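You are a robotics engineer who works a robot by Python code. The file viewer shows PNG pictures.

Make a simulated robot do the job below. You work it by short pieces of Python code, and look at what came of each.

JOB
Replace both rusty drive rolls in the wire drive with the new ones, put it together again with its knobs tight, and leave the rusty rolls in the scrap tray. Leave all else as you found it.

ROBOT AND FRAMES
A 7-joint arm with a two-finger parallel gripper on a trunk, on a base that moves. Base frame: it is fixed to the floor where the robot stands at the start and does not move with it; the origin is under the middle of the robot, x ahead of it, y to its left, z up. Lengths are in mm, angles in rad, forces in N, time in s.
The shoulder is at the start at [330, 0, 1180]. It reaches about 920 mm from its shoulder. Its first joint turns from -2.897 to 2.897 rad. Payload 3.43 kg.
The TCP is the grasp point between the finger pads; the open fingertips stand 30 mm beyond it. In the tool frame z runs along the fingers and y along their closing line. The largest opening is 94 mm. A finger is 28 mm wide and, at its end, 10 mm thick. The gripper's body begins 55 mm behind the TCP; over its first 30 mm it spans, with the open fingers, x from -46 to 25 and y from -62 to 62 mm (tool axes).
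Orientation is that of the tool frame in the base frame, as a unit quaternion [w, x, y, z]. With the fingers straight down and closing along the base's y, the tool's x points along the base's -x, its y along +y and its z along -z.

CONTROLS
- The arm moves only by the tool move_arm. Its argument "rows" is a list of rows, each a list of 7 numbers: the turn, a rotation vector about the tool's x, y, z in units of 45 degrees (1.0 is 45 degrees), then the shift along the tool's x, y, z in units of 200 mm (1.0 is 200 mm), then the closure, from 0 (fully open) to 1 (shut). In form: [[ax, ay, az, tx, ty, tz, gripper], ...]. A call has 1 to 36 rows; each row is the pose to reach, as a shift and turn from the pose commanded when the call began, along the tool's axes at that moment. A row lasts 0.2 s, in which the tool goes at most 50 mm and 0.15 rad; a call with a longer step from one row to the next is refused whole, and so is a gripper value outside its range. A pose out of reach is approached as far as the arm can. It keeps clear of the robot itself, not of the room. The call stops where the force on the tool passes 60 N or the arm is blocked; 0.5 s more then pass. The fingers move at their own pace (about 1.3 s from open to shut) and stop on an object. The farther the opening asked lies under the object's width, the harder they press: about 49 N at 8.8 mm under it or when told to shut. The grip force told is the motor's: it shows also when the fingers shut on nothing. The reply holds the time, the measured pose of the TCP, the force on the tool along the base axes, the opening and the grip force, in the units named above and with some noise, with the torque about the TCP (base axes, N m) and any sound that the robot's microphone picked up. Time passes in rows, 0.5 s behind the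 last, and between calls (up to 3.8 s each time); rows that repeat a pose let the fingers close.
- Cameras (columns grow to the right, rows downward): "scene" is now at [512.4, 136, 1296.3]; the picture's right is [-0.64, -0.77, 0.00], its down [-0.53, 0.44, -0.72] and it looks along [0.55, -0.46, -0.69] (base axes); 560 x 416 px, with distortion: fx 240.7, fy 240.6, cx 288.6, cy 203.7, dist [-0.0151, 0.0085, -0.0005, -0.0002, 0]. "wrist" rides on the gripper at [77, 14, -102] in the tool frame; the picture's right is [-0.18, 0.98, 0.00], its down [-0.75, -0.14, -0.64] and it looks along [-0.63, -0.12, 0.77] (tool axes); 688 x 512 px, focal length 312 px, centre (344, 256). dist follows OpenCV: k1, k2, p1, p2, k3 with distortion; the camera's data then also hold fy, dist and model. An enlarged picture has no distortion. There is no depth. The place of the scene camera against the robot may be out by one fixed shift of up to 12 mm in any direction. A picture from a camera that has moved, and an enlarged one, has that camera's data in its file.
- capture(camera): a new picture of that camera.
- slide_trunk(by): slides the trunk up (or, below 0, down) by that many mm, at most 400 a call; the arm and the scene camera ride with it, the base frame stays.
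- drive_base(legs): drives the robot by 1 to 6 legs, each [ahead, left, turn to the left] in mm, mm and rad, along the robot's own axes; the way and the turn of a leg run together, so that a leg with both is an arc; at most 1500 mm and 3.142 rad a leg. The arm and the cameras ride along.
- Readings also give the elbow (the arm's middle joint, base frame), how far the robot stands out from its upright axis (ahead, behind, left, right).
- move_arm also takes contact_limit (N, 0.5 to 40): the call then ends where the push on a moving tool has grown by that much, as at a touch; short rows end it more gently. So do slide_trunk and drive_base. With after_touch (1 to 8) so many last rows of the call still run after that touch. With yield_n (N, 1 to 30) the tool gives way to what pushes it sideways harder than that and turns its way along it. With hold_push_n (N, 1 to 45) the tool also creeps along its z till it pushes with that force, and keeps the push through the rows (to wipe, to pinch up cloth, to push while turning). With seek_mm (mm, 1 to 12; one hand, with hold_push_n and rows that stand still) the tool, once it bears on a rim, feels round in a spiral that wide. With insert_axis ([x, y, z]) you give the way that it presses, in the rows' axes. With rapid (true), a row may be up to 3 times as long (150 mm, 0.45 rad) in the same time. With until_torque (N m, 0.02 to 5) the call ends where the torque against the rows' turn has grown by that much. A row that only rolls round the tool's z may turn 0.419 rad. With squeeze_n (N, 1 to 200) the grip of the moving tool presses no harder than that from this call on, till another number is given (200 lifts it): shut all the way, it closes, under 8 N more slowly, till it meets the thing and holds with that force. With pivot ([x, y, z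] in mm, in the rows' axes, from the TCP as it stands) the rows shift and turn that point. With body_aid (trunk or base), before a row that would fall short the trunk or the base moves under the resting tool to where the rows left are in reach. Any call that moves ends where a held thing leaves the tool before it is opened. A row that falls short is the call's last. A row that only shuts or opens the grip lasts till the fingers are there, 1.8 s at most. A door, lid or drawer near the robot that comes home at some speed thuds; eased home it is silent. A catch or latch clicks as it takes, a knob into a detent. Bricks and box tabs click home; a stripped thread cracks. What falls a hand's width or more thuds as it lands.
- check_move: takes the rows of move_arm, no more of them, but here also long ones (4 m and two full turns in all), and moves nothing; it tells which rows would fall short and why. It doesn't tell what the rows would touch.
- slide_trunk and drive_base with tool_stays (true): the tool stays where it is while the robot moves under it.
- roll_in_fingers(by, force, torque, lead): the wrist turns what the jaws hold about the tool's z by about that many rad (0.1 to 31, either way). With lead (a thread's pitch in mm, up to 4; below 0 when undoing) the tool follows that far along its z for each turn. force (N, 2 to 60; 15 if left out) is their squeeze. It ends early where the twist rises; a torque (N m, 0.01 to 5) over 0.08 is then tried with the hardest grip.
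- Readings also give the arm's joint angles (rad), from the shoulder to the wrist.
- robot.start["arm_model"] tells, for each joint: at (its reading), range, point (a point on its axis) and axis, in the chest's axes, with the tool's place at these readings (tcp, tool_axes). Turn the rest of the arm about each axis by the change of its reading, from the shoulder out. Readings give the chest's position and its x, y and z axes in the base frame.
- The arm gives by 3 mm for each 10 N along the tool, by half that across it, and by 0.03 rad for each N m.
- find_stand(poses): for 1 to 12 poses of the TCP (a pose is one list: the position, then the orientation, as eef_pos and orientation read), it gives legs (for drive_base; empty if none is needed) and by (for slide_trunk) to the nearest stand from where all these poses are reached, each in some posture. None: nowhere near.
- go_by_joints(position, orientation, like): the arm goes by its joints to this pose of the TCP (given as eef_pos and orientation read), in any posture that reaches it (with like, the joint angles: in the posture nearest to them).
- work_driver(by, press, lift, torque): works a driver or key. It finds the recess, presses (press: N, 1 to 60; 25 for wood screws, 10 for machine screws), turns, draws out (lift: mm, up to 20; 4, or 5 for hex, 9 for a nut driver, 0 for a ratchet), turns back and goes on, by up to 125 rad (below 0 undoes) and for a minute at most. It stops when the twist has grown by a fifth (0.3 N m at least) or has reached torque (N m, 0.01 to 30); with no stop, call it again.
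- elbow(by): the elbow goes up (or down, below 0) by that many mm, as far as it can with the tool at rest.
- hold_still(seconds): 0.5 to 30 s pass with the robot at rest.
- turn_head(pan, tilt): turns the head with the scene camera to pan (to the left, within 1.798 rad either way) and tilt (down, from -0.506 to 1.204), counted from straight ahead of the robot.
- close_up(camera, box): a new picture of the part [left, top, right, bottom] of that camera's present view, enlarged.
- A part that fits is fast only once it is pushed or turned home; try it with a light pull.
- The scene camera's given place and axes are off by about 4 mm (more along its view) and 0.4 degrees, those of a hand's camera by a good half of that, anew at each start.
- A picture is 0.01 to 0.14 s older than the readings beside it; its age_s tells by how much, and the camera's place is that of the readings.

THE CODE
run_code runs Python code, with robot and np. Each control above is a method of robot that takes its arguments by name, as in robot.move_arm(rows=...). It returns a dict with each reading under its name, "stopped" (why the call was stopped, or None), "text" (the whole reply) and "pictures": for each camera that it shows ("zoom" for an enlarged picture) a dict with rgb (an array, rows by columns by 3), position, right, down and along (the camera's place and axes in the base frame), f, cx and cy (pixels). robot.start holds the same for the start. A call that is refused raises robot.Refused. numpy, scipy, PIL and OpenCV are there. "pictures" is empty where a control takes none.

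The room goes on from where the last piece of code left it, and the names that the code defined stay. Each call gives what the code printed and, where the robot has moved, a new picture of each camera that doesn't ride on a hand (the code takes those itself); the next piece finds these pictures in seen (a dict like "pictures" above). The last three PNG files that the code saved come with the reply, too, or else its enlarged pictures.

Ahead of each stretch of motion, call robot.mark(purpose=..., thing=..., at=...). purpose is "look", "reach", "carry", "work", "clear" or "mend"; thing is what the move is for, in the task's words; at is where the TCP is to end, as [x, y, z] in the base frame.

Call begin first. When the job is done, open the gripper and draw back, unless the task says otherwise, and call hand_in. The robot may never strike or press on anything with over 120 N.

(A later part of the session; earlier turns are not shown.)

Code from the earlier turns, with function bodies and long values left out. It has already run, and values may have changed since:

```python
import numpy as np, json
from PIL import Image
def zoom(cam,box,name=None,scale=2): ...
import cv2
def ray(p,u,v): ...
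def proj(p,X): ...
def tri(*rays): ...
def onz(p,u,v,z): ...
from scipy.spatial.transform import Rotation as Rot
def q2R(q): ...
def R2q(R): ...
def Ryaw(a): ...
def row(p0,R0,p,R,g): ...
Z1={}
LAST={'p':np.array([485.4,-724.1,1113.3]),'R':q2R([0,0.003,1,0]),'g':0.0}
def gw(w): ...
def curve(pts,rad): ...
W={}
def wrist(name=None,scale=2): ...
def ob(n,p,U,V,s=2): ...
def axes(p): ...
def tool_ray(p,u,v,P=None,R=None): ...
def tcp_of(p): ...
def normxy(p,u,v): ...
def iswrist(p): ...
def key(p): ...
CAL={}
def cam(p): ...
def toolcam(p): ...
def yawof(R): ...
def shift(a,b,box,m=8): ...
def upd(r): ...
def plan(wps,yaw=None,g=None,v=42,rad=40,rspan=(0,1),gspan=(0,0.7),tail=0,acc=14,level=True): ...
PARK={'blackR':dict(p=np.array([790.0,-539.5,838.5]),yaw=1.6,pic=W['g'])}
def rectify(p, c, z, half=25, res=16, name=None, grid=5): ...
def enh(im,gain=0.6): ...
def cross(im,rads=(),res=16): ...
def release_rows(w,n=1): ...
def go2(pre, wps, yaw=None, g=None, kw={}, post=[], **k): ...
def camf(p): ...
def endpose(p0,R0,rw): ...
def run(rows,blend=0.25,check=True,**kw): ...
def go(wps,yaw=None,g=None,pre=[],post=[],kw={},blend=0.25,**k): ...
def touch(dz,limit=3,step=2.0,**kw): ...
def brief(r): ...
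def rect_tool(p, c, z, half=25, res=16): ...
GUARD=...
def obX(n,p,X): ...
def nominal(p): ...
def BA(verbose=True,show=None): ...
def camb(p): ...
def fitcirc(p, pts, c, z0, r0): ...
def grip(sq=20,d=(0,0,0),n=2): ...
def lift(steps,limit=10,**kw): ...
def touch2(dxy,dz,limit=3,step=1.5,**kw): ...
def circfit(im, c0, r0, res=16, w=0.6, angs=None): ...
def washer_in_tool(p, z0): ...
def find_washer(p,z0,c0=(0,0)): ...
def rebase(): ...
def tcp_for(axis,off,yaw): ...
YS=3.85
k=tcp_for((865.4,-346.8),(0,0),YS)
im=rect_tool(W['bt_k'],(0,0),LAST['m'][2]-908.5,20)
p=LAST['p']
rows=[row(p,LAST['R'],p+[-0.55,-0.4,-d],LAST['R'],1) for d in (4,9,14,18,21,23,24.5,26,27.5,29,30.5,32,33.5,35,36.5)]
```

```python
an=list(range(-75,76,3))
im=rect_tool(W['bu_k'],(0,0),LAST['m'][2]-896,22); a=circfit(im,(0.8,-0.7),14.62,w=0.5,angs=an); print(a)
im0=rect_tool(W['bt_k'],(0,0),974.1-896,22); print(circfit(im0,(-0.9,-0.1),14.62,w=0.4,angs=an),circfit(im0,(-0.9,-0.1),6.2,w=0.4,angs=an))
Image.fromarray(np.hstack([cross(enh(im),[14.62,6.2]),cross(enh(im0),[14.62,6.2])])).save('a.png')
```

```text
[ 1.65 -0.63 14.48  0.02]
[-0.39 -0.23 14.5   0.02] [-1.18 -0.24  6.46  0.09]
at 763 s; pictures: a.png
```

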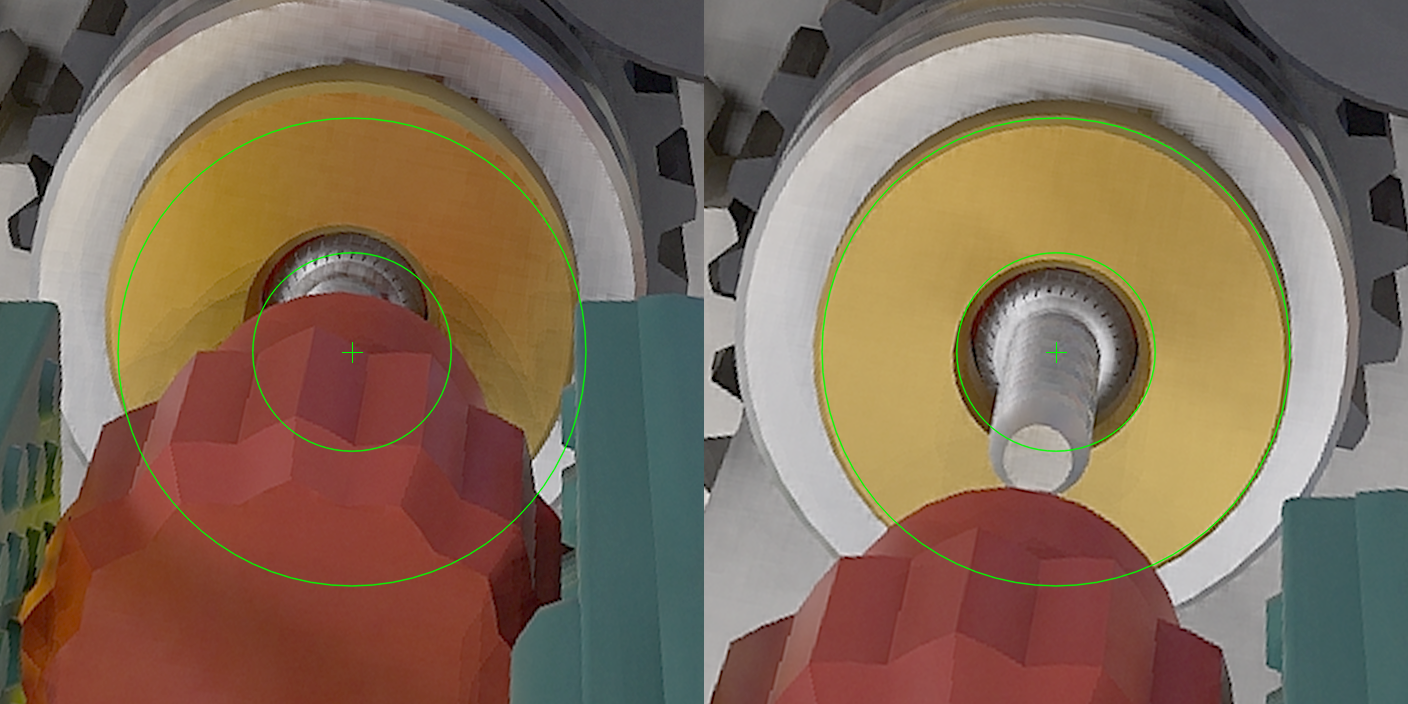

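```python
p=LAST['p']
rows=[row(p,LAST['R'],p+[0.55,1.1,-d],LAST['R'],1) for d in (0,1,2,3,4.2,5.4,6.6,7.8,9,10.2,11.4)]
r=run(rows,check=False,contact_limit=5)
W['bv_k']=zoom('wrist',[270,130,430,249])
im=rect_tool(W['bv_k'],(0,0),LAST['m'][2]-896,22); print(circfit(im,(0.3,0),14.55,w=0.6,angs=an))
Image.fromarray(cross(enh(im),[14.62])).save('a.png')
```

```text
t 765.6 p [ 865.2  -346.44  940.62] yaw 3.850 tilt -0.0003 -0.0044 F [-0.7, -1.0, 0.6] T [0.02, 0.02, 0.03] w 25.9 ff 19.0 
   q [1.093, 1.461, -1.564, 2.337, 1.496, -1.655, -2.613] elbow z 1119.3 stop: stopped in row 11: the force on the tool changed by as much as was asked; the commanded pose now lies on the row's line, as far along as the tool got 
[ 0.82 -0.02 14.43  0.02]
at 766 s; pictures: scene, a.png
```

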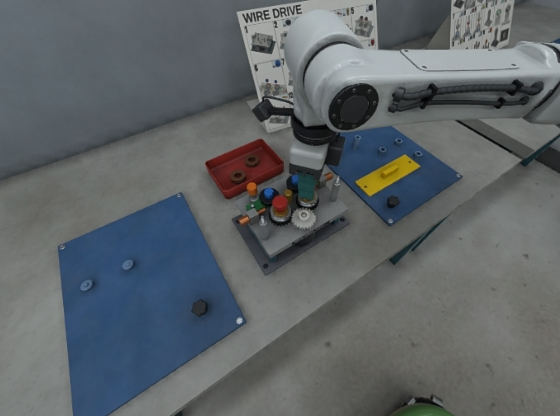

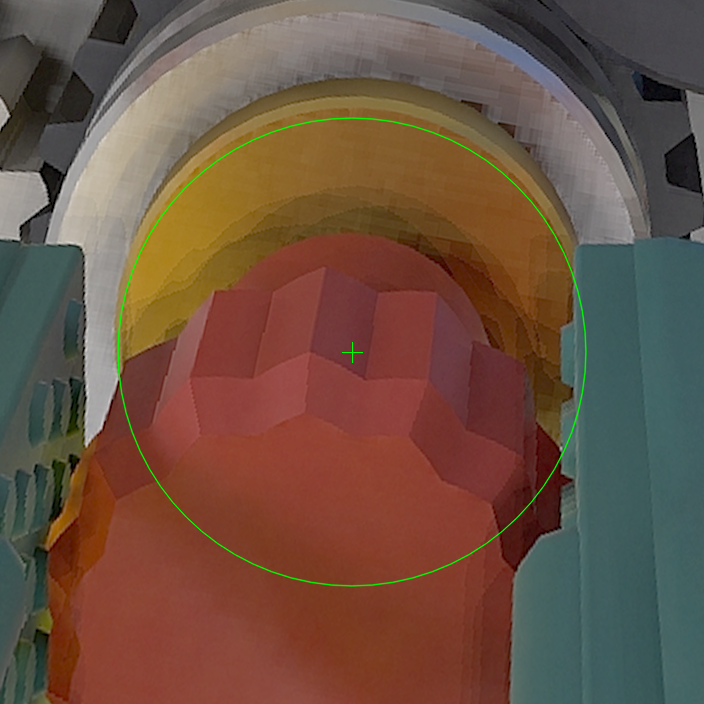

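```python
robot.mark(purpose='work',thing='right red knob (screw tight)',at=[865.2,-346.8,936.5])
r=upd(robot.elbow(by=170)); brief(r)
r=upd(robot.roll_in_fingers(by=31,force=20,torque=0.45,lead=1.0)); brief(r)
W['bw_k']=zoom('wrist',[270,130,430,249])
Image.fromarray(cross(enh(rect_tool(W['bw_k'],(0,0),15.7,22),0.8),[12.1])).save('a.png')
```

```text
t 767.1 p [ 865.22 -346.43  940.61] yaw 3.849 tilt -0.0014 -0.0033 F [-2.1, -3.3, 2.2] T [0.0, -0.02, 0.01] w 25.9 ff 19.1 
   q [1.026, 1.941, -1.854, 2.337, 1.658, -1.119, -2.616] elbow z 1286.1 stop:  
t 826.0 p [ 864.7  -347.    938.87] yaw 0.526 tilt -0.0148 -0.0010 F [0.0, 0.1, 0.5] T [0.0, 0.0, 0.02] w 41.0 ff 0.0 
   q [1.049, 1.14, -1.374, 2.323, 1.382, -2.007, 0.66] elbow z 1010.1 stop:  {'mean force': [-0.42, 0.16, -0.77], 'fingers rolled': 19.024, 'strokes': 7}
at 826 s; pictures: scene, a.png
```

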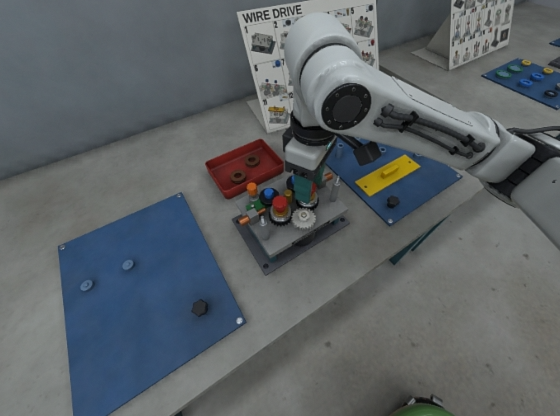

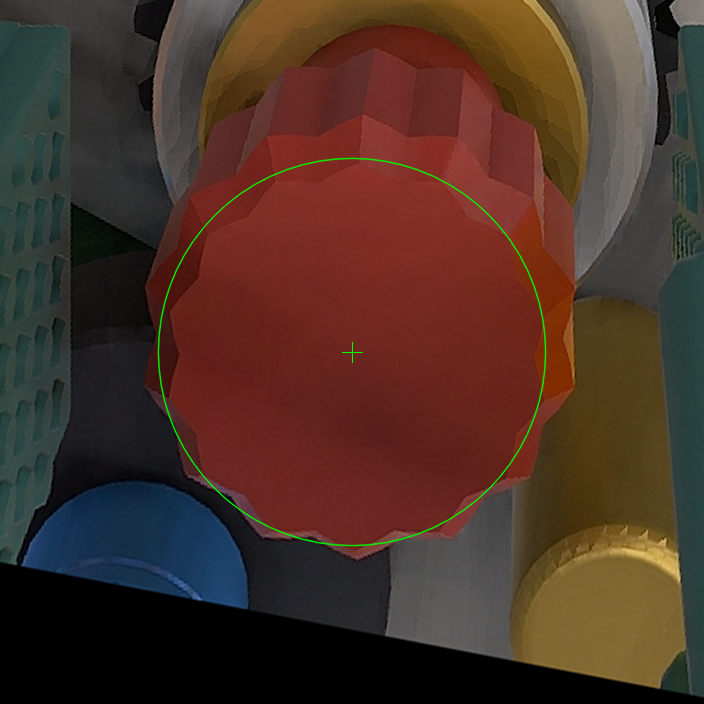

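```python
def tidy(w):
    r=upd(robot.elbow(by=190)); brief(r)
    LAST['g']=gw(r['gripper_width'])
    zt=LAST['R'].apply([0,0,1])
    if np.hypot(zt[0],zt[1])>0.01:
        go([LAST['p']+zt*w+[0,0,w]])
tidy(22)
r=upd(robot.roll_in_fingers(by=15,force=20,torque=0.45,lead=1.0)); brief(r)
W['bx_k']=zoom('wrist',[270,130,430,249])
Image.fromarray(cross(enh(rect_tool(W['bx_k'],(0,0),15.7,22),0.8),[12.1])).save('a.png')
```

```text
t 827.8 p [ 864.57 -346.6   938.13] yaw 0.528 tilt -0.0088 0.0024 F [-0.3, 0.5, 0.3] T [0.02, -0.03, 0.02] w 41.0 ff 0.2 
   q [1.084, 1.663, -1.696, 2.332, 1.562, -1.419, 0.71] elbow z 1194.3 stop:  
t 872.0 p [ 865.44 -346.92  936.64] yaw 0.142 tilt -0.0255 0.0027 F [0.5, -0.6, -0.4] T [-0.03, -0.01, 0.0] w 40.2 ff 0.0 
   q [1.082, 1.328, -1.503, 2.318, 1.463, -1.791, 1.072] elbow z 1079.2 stop: the twist at the wrist rose to the torque asked for {'mean force': [0.01, 0.13, 0.33], 'fingers rolled': 6.458, 'strokes': 6}
at 872 s; pictures: scene, a.png
```

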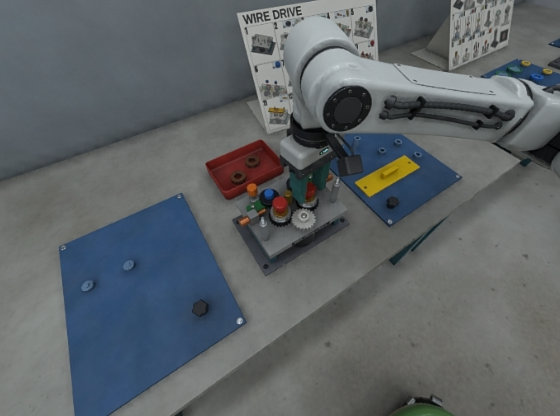

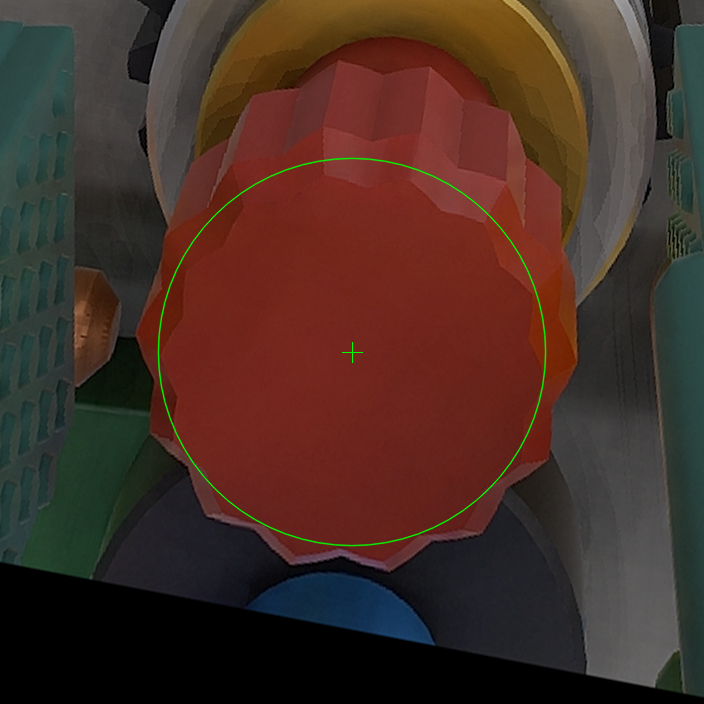

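```python
LAST['g']=gw(40.2)
print(PARK['guard']['p'],PARK['guard']['yaw'],GUARD['p'],GUARD['yaw'])
k=np.array([863.6,-605.3])
robot.mark(purpose='reach',thing='yellow guard',at=[k[0],k[1],841.5])
p=LAST['p']
r=go([p+[0,0,62],(k[0],k[1],997),(k[0],k[1],860)],yaw=1.590,g=gw(26),gspan=(0.25,0.7),rspan=(0.05,0.85),rad=40,acc=8,tail=1)
W['by_k']=zoom('wrist',[260,120,440,254])
Image.fromarray(np.hstack([cross(rect_tool(W['by_k'],(0,0),LAST['m'][2]-825.3,32,10),res=10),cross(rect_tool(GUARD['pic'],(0,0),16,32,10),res=10)])).save('a.png')
Z1['by']=zoom('scene',[245,165,345,239],'b.png')
```

```text
[ 862.88 -605.03  841.61] 1.5895249301365633 [ 840.11 -316.02  960.11] 1.5946787031031255
t 876.1 p [ 862.86 -605.27  860.69] yaw 1.593 tilt -0.0009 -0.0063 F [0.2, -0.4, 0.2] T [0.05, -0.02, -0.02] w 26.6 ff 0.0 
   q [1.485, 1.367, -1.693, 1.963, 1.33, -1.541, -1.103] elbow z 1086.0 stop:  
   err [-0.74  0.03  0.69] [-6.29  0.87  3.22]
at 876 s; pictures: scene, a.png, b.png
```

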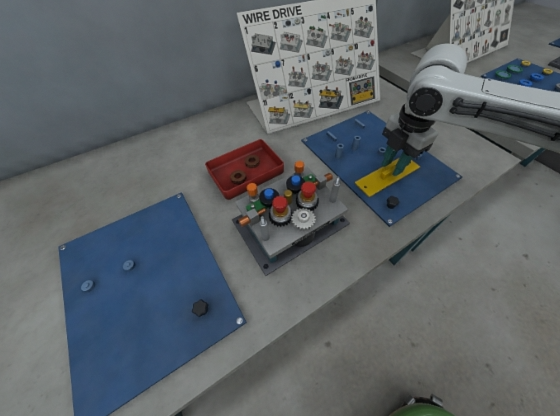

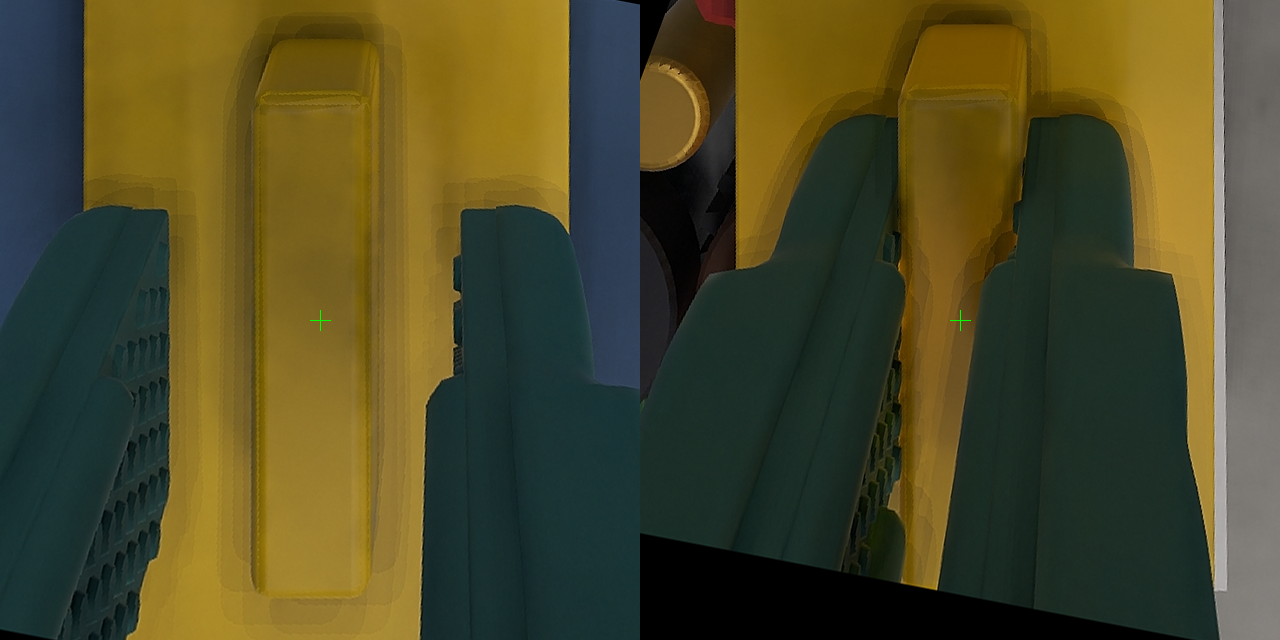

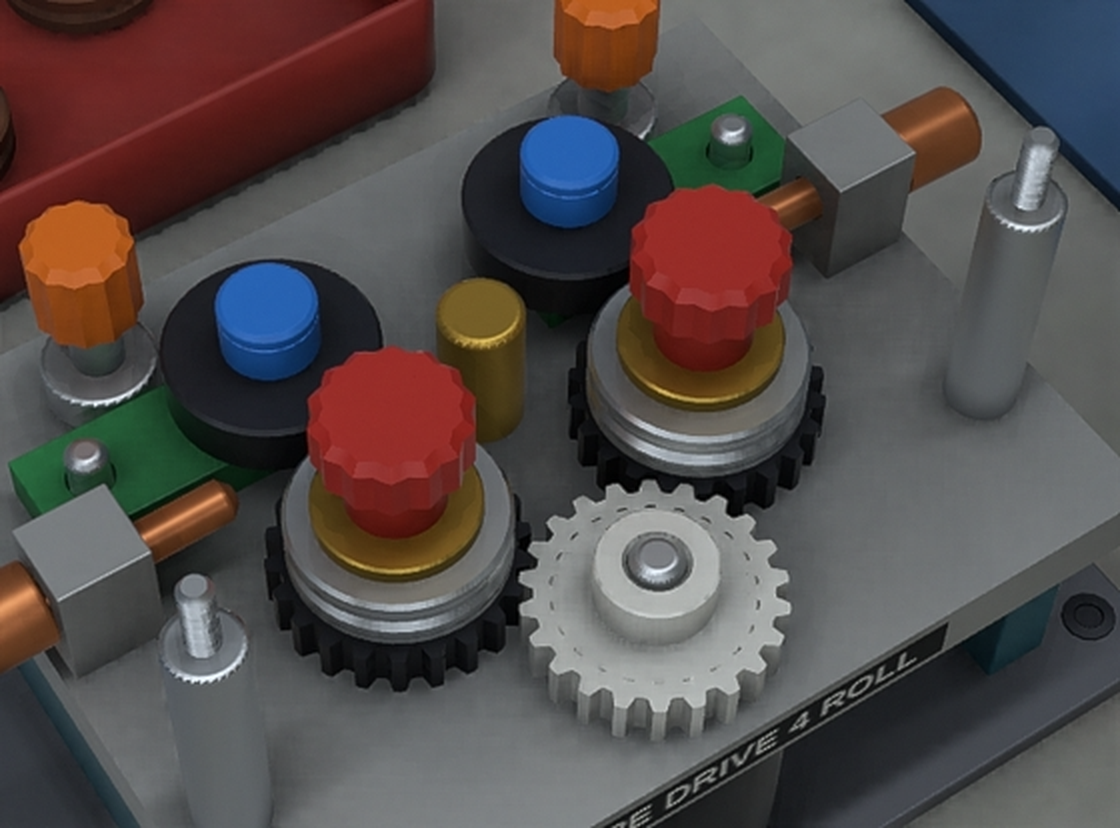

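```python
r=go([(864.0,-612.3,852),(864.0,-612.3,841.5)],v=6,acc=4,rad=4,post=[1.0,1.0,1.0],kw=dict(squeeze_n=35))
W['bz_k']=zoom('wrist',[260,120,440,254]); W['bz_h']=zoom('wrist',[250,0,365,86],'b.png',scale=1)
im=rect_tool(W['bz_h'],(70,0),LAST['m'][2]-808.9,10); 
Image.fromarray(np.hstack([cross(rect_tool(W['bz_k'],(0,0),16,32,10),res=10),cv2.resize(cross(im,[3.7]),(640,640))])).save('a.png')
```

```text
t 879.1 p [ 863.4  -612.68  840.03] yaw 1.593 tilt 0.0016 0.0033 F [-1.2, -0.5, 0.3] T [-0.06, 0.04, -0.03] w 11.1 ff 31.9 
   q [1.491, 1.337, -1.717, 1.927, 1.302, -1.515, -1.138] elbow z 1074.8 stop:  {'mean force': [-0.22, -0.43, -0.13]}
   err [-0.6  -0.38 -1.47] [ 3.31 -1.61  2.25]
at 879 s; pictures: scene, b.png, a.png
```

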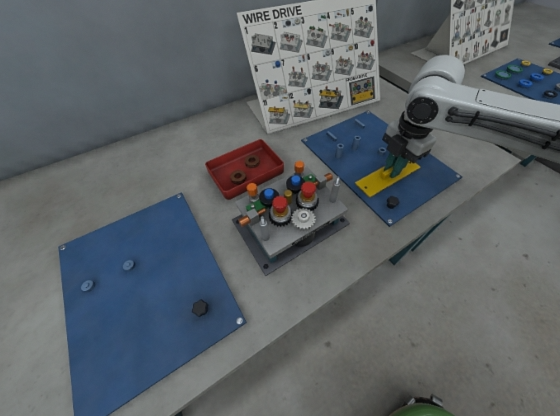

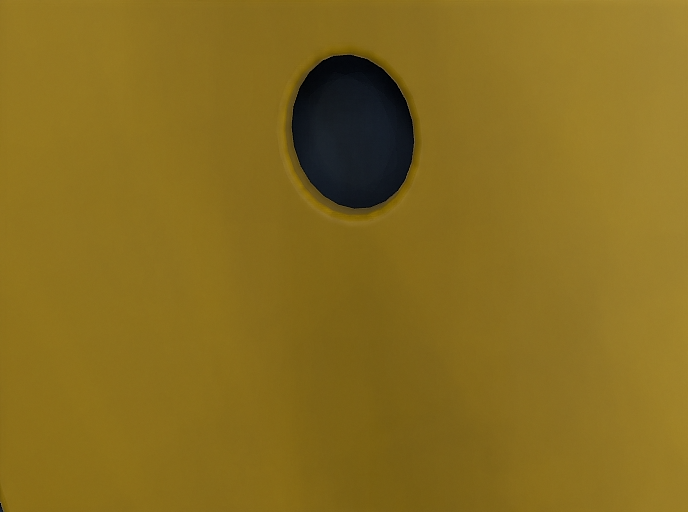

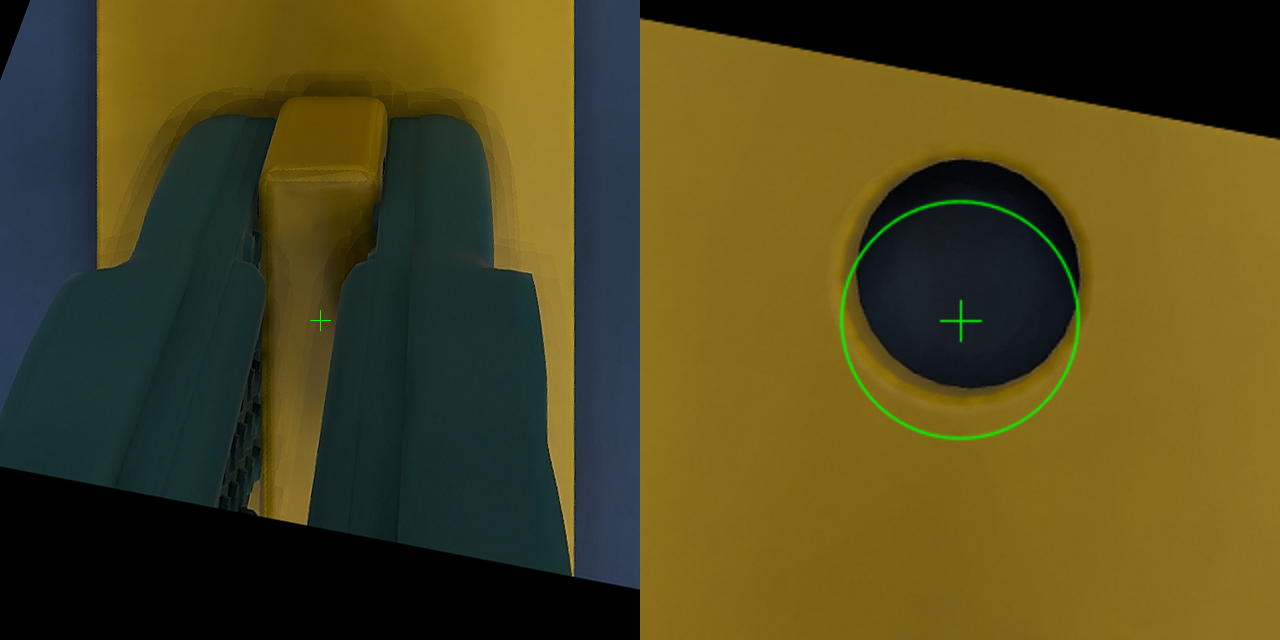

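```python
k=np.array([840.5,-323.8])
robot.mark(purpose='carry',thing='yellow guard',at=[k[0],k[1],960])
p=LAST['p']
r=go([p+[0,0,162],(k[0],k[1],1003),(k[0],k[1],981)],yaw=1.595,rad=50,acc=7,tail=1)
W['ca_h']=zoom('wrist',[250,0,365,86]); W['ca']=wrist(); W['ca_l']=zoom('wrist',[140,10,340,159])
zt=LAST['m'][2]-940.3
Image.fromarray(np.hstack([cross(enh(rect_tool(W['ca_h'],(71.25,0.1),zt,8,32),0.8),[2.0],res=32),cross(enh(rect_tool(W['ca_h'],(71.25,0.1),32.3,8,32),0.8),[4.1],res=32)])).save('a.png')
Z1['ca']=zoom('scene',[235,170,328,239],'b.png')
```

```text
t 883.0 p [ 840.9  -323.77  981.28] yaw 1.593 tilt 0.0021 0.0030 F [-0.5, 0.6, -1.7] T [0.02, -0.01, 0.02] w 11.1 ff 31.8 
   q [1.075, 1.562, -1.477, 2.421, 1.634, -1.637, -0.25] elbow z 1163.6 stop:  
   err [0.4  0.03 0.28] [ 3.01 -2.11 -1.51]
at 883 s; pictures: scene, a.png, b.png
```

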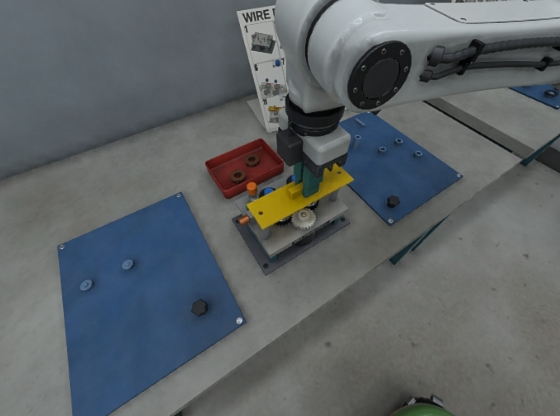

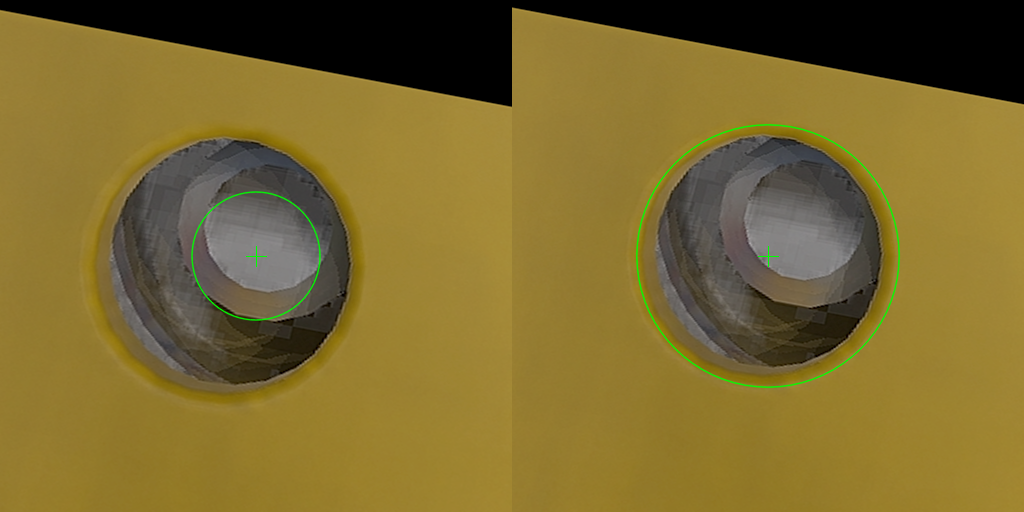

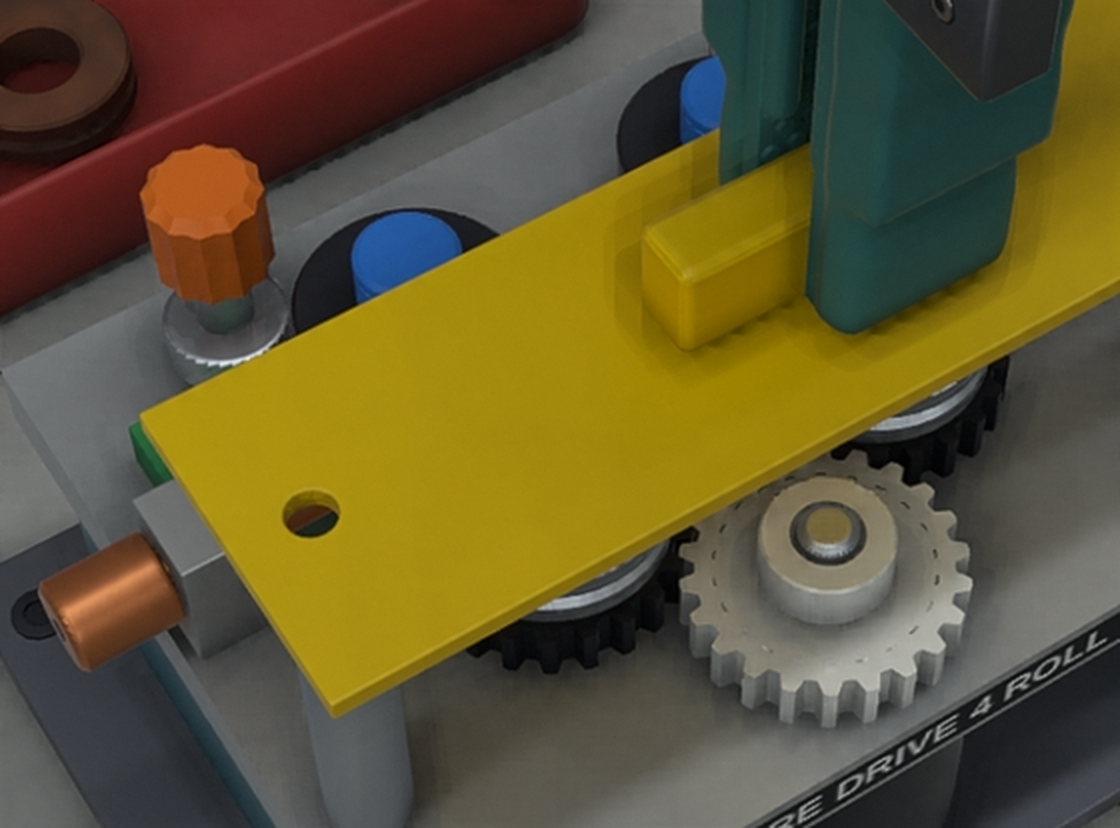

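```python
zg=LAST['m'][2]-32.3
h=onz(cam(Z1['ca']),311/2,513/2,zg); s_=onz(cam(Z1['by']),195/2,586/2,940.3); print(h,s_,h-s_)
print('motor',onz(cam(Z1['ca']),829/2,523/2,891.75)-onz(cam(Z1['by']),657/2,552/2,891.75), Z1['ca']['position'],Z1['by']['position'])
Image.fromarray(W['ca']['rgb']).resize((1376,1024),Image.LANCZOS).save('a.png')
for n in('pinR','blueR','blueL','orR','orL'): print(n,proj(camf(W['ca']),CAL['X'][n])*2)
```

```text
[ 840.51 -235.04  948.98] [ 838.16 -235.73  940.3 ] [2.35 0.7  8.68]
motor [-0.12 -0.21  0.  ] [ 640.9 -159.5 1262.3] [ 640.8 -159.6 1265. ]
pinR [408.86 128.6 ]
blueR [450.8  288.45]
blueL [528.56 464.23]
orR [315.98 224.82]
orL [488.18 539.34]
at 883 s; pictures: a.png
```

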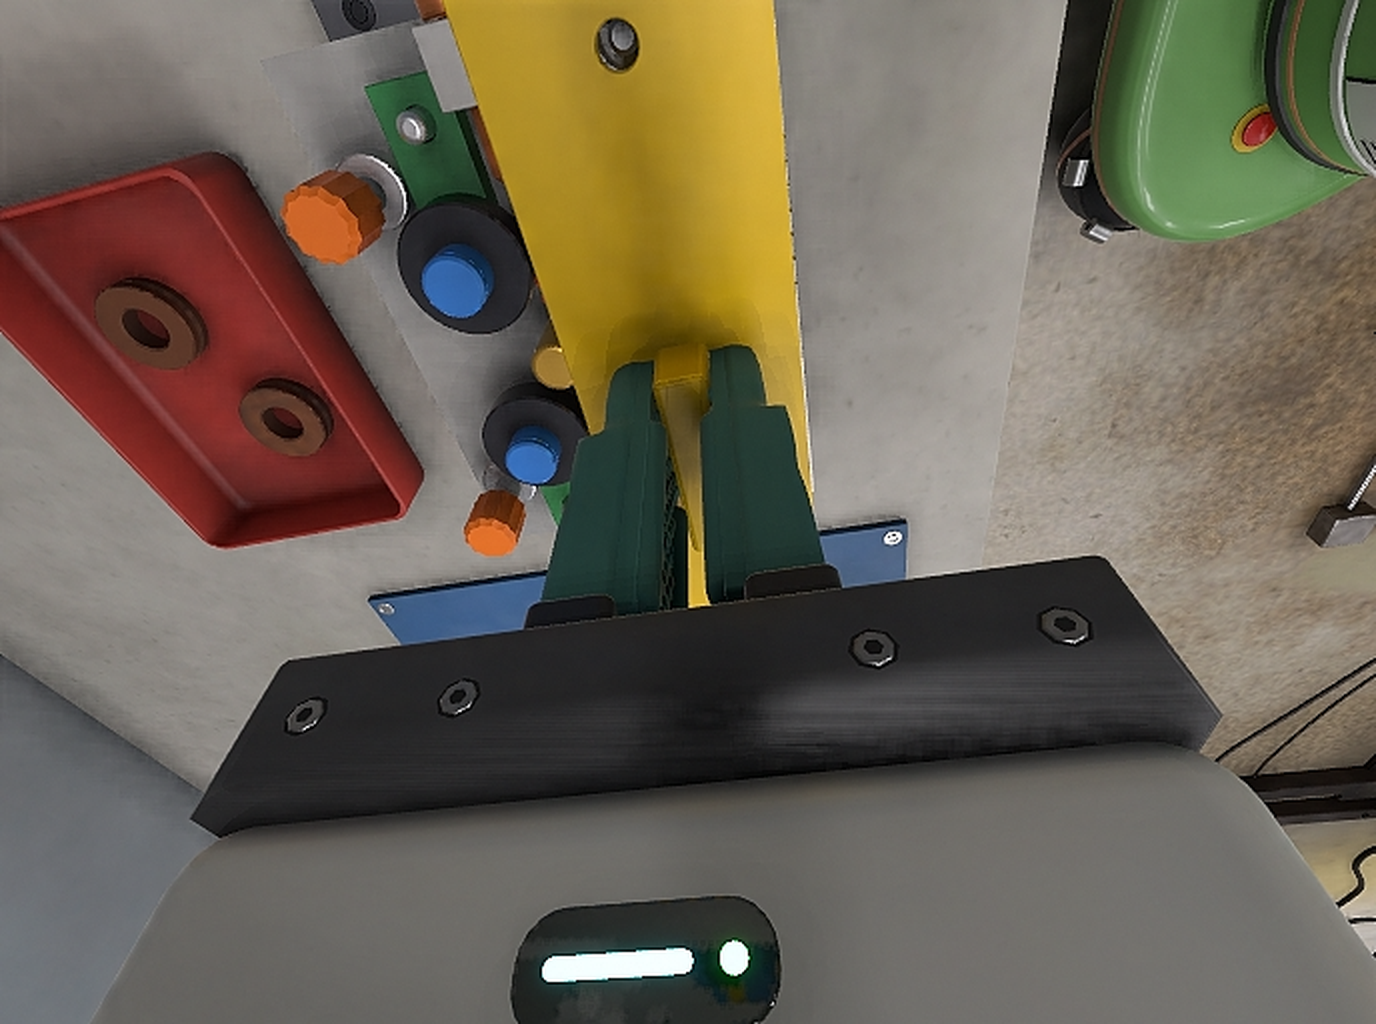

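```python
A=zoom('wrist',[130,30,330,179]); B=zoom('wrist',[200,170,330,290]); C=zoom('wrist',[200,0,440,230])
ims=[];
for n,pic,rr in(('pinR',A,1.5),('blueR',A,7.3),('orR',A,8),('blueL',B,7.3),('orL',B,8)):
    X=CAL['X'][n]; im=rectify(camf(pic),X,X[2],10,12); ims.append(cross(im,[rr],res=12))
Image.fromarray(np.hstack(ims)).save('a.png')
im=rect_tool(C,(35,0),32.3,45,8).astype(float); y=(im[...,0]+im[...,1])/2-im[...,2]
out=[]
for v in range(30,560,20):
    rowv=y[v]>55
    if rowv.any():
        i=np.where(rowv)[0]; out.append((35+45-(v+.5)/8,(i[0])/8-45,(i[-1]+1)/8-45))
print(np.array(out))
Image.fromarray(im.astype(np.uint8)).save('b.png')
```

```text
[[ 76.19 -27.25   7.  ]
 [ 73.69 -27.12  20.25]
 [ 71.19 -27.25  27.12]
 [ 68.69 -27.12  27.12]
 [ 66.19 -27.38  27.25]
 [ 63.69 -27.38  27.12]
 [ 61.19 -27.38  27.12]
 [ 58.69 -27.38  27.12]
 [ 56.19 -27.38  27.12]
 [ 53.69 -27.12  27.12]
 [ 51.19 -27.12  27.12]
 [ 48.69 -27.12  27.12]
 [ 46.19 -27.12  27.12]
 [ 43.69 -27.12  27.12]
 [ 41.19 -27.25  27.12]
 [ 38.69 -27.12  27.12]
 [ 36.19 -27.25  27.12]
 [ 33.69 -27.25  27.12]
 [ 31.19 -27.25  27.12]
 [ 28.69 -27.12  27.12]
 [ 26.19 -27.25  27.12]
 [ 23.69 -27.25  27.12]
 [ 21.19 -27.25  27.12]
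 [ 18.69 -33.88  27.12]
 [ 16.19 -35.12  27.12]
 [ 13.69 -35.    27.12]
 [ 11.19 -33.62  27.12]]
at 883 s; pictures: a.png, b.png
```

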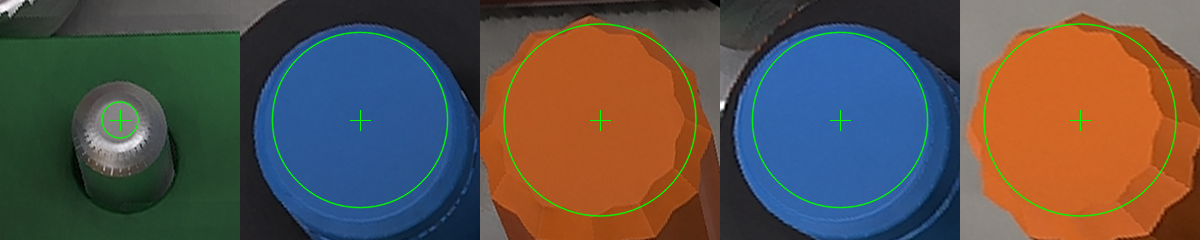

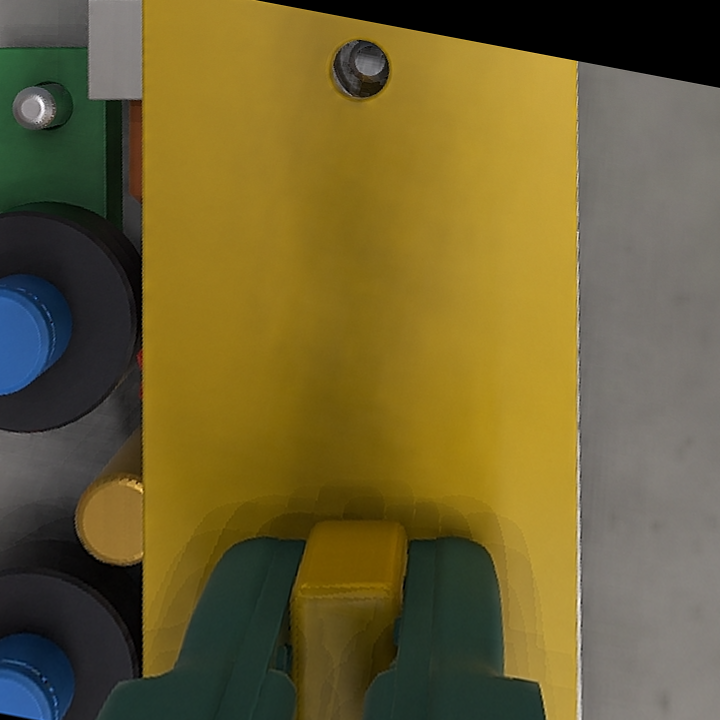

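```python
p=LAST['p']; R1=Rot.from_euler('z',0.008)*LAST['R']
rows=[row(p,LAST['R'],p+[-0.9,-0.8,-d],R1,1) for d in (1.5,3,4.2,5.4,6.6,7.8,9,10.5,12,14,16,18,20,21.5,23,24.5,26)]
r=run(rows,check=False,contact_limit=5)
W['cb_h']=zoom('wrist',[250,0,365,86])
Image.fromarray(cross(enh(rect_tool(W['cb_h'],(71.25,0.1),32.3,8,32),0.8),[4.1],res=32)).save('a.png')
Z1['cb']=zoom('scene',[235,160,355,249],'b.png')
```

```text
t 887.0 p [ 840.35 -325.16  959.49] yaw 1.602 tilt 0.0021 0.0033 F [0.4, 1.1, 0.5] T [-0.12, -0.04, 0.04] w 11.1 ff 32.0 
   q [1.082, 1.536, -1.539, 2.426, 1.571, -1.614, -0.262] elbow z 1149.4 stop: stopped in row 17: the force on the tool changed by as much as was asked; the commanded pose now lies on the row's line, as far along as the tool got
at 887 s; pictures: scene, a.png, b.png
```

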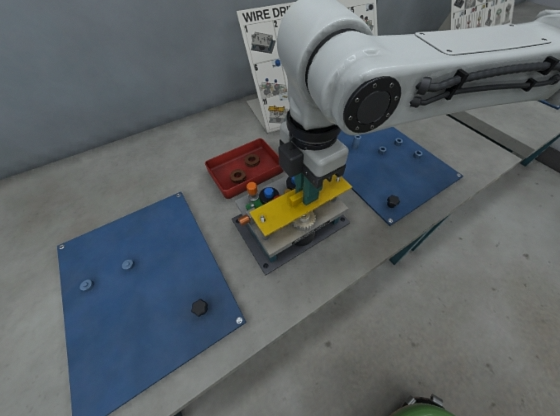

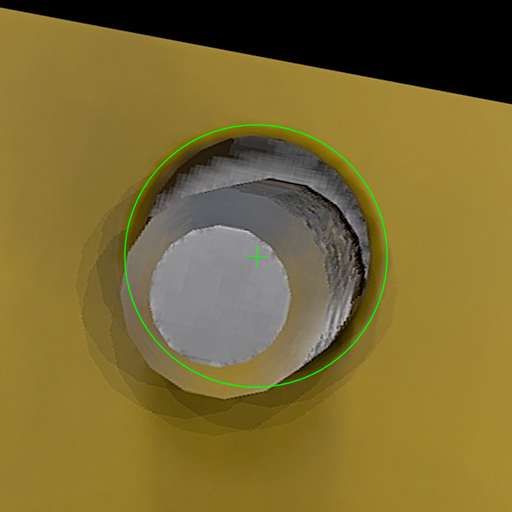

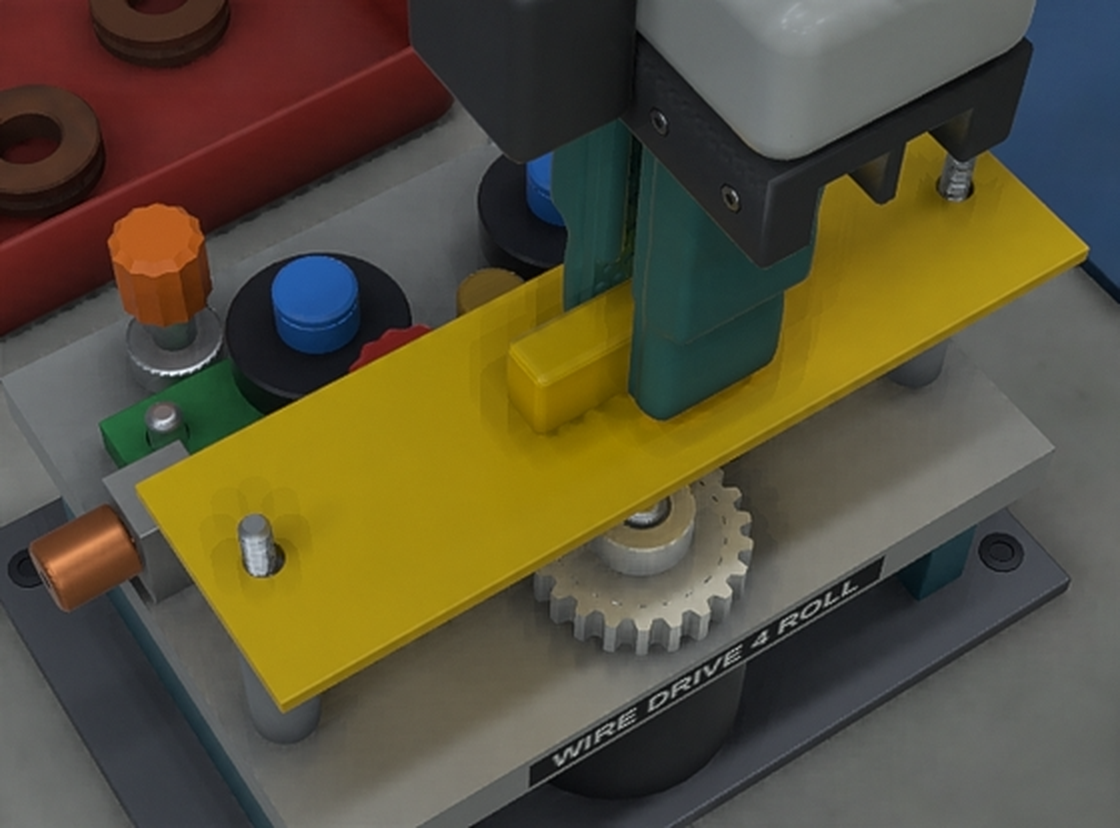

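```python
print(LAST)
print({k:{kk:vv for kk,vv in v.items() if kk!='pic'} for k,v in PARK.items()})
zoom('scene',[235,160,355,249],'a.png')
wrist('w.png')
```

```text
{'p': array([ 840.35, -325.16,  959.49]), 'R': Rotation.from_matrix(array([[ 0.03, -1.  ,  0.  ],
                            [-1.  , -0.03,  0.  ],
                            [-0.  , -0.  , -1.  ]])), 'g': 1.0, 'r': {'stopped': "stopped in row 17: the force on the tool changed by as much as was asked; the commanded pose now lies on the row's line, as far along as the tool got", 'text': "clock: 887.0\neef_pos: [840.8, -325.3, 959.5]\norientation: [-0.002, 0.718, -0.696, -0.001]\nft_force: [0.4, 1.1, 0.5]\ntorque: [-0.12, -0.04, 0.04]\ngripper_width: 11.1\nfinger_force: 32.0\njoint angles: [1.082, 1.536, -1.539, 2.426, 1.571, -1.614, -0.262]\nelbow: [662.5, -620.5, 1149.4]\njoints allow a turn about the tool's z of: [3.142, -2.618]\ntrunk travel left (down, up): [-356.0, 254.0]\nrobot x, y, heading: [128.4, -309.9, -0.006]\nstands out: [760.0, 450.0, 347.0, 377.0]\nchest position: [461.2, -311.2, 1161.0]\nchest axes: [[1.0, -0.0045, -0.0002], [0.0045, 1.0, 0.0], [0.0002, 0.0, 1.0]]\nhead pan, tilt: [-0.552, 0.948]\nstopped in row 17: the force on the tool changed by as much as was asked; the commanded pose now lies on the row's line, as far along as the tool got", 'clock': 887.0, 'eef_pos': [840.8, -325.3, 959.5], 'orientation': [-0.002, 0.718, -0.696, -0.001], 'ft_force': [0.4, 1.1, 0.5], 'torque': [-0.12, -0.04, 0.04], 'gripper_width': 11.1, 'finger_force': 32.0, 'joint angles': [1.082, 1.536, -1.539, 2.426, 1.571, -1.614, -0.262], 'elbow': [662.5, -620.5, 1149.4], "joints allow a turn about the tool's z of": [3.142, -2.618], 'trunk travel left (down, up)': [-356.0, 254.0], 'robot x, y, heading': [128.4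, -309.9, -0.006], 'stands out': [760.0, 450.0, 347.0, 377.0], 'chest position': [461.2, -311.2, 1161.0], 'chest axes': [[1.0, -0.0045, -0.0002], [0.0045, 1.0, 0.0], [0.0002, 0.0, 1.0]], 'head pan, tilt': [-0.552, 0.948], 'stopped in row 17': "the force on the tool changed by as much as was asked; the commanded pose now lies on the row's line, as far along as the tool got", 'pictures': {}}, 'w': {'position': array([ 827.2, -403. , 1061.2]), 'right': array([-0.99,  0.15, -0.  ]), 'down': array([0.12, 0.76, 0.64]), 'along': array([ 0.1 ,  0.64, -0.77]), 'f': 311.7, 'cx': 344.0, 'cy': 256.0, 'age_s': 0.044, 'rgb': array([[[136, 128, 124],
        [133, 127, 122],
        [131, 126, 120],
        ...,
        [ 82,  84,  78],
        [ 62,  64,  59],
        [156, 158, 154]],

       [[134, 128, 124],
        [133, 128, 122],
        [131, 127, 121],
        ...,
        [ 79,  82,  75],
        [ 75,  76,  72],
        [194, 194, 193]],

       [[132, 127, 123],
        [133, 128, 123],
        [133, 129, 123],
        ...,
        [ 73,  76,  70],
        [115, 116, 113],
        [179, 179, 178]],

       ...,

       [[106, 109, 114],
        [106, 109, 114],
        [106, 108, 113],
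        ...,
        [112, 109, 104],
        [113, 111, 105],
        [113, 111, 104]],

       [[107, 109, 114],
        [108, 110, 115],
        [106, 108, 114],
        ...,
        [110, 108, 103],
        [113, 111, 105],
        [113, 110, 104]],

       [[107, 109, 114],
        [106, 109, 114],
        [107, 109, 114],
        ...,
        [110, 108, 103],
        [110, 108, 102],
        [112, 110, 103]]], shape=(512, 688, 3), dtype=uint8)}, 'yaw': np.float64(1.6015229191236289), 'm': array([ 840.35, -325.16,  959.49]), 'mR': Rotation.from_matrix(array([[ 0.03, -1.  ,  0.  ],
                            [-1.  , -0.03,  0.  ],
                            [-0.  , -0.  , -1.  ]]))}
{'blackR': {'p': array([ 790. , -539.5,  838.5]), 'yaw': 1.6}, 'blackL': {'p': array([799.72, -79.25, 838.19]), 'yaw': np.float64(2.6505888563297164)}, 'guard': {'p': array([ 862.88, -605.03,  841.61]), 'yaw': np.float64(1.5895249301365633)}, 'redR': {'p': array([ 926.92, -533.74,  848.25]), 'yaw': np.float64(2.1060724740880374)}, 'redL': {'p': array([880.78, -76.67, 846.92]), 'yaw': np.float64(2.1039625360817604)}, 'washL': {'p': array([954.58,  92.55, 844.55]), 'yaw': np.float64(-0.001259376887996809)}, 'washR': {'p': array([956.99,  17.38, 843.89]), 'yaw': np.float64(-0.000660522938851968)}}
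at 887 s; pictures: a.png, w.png
```

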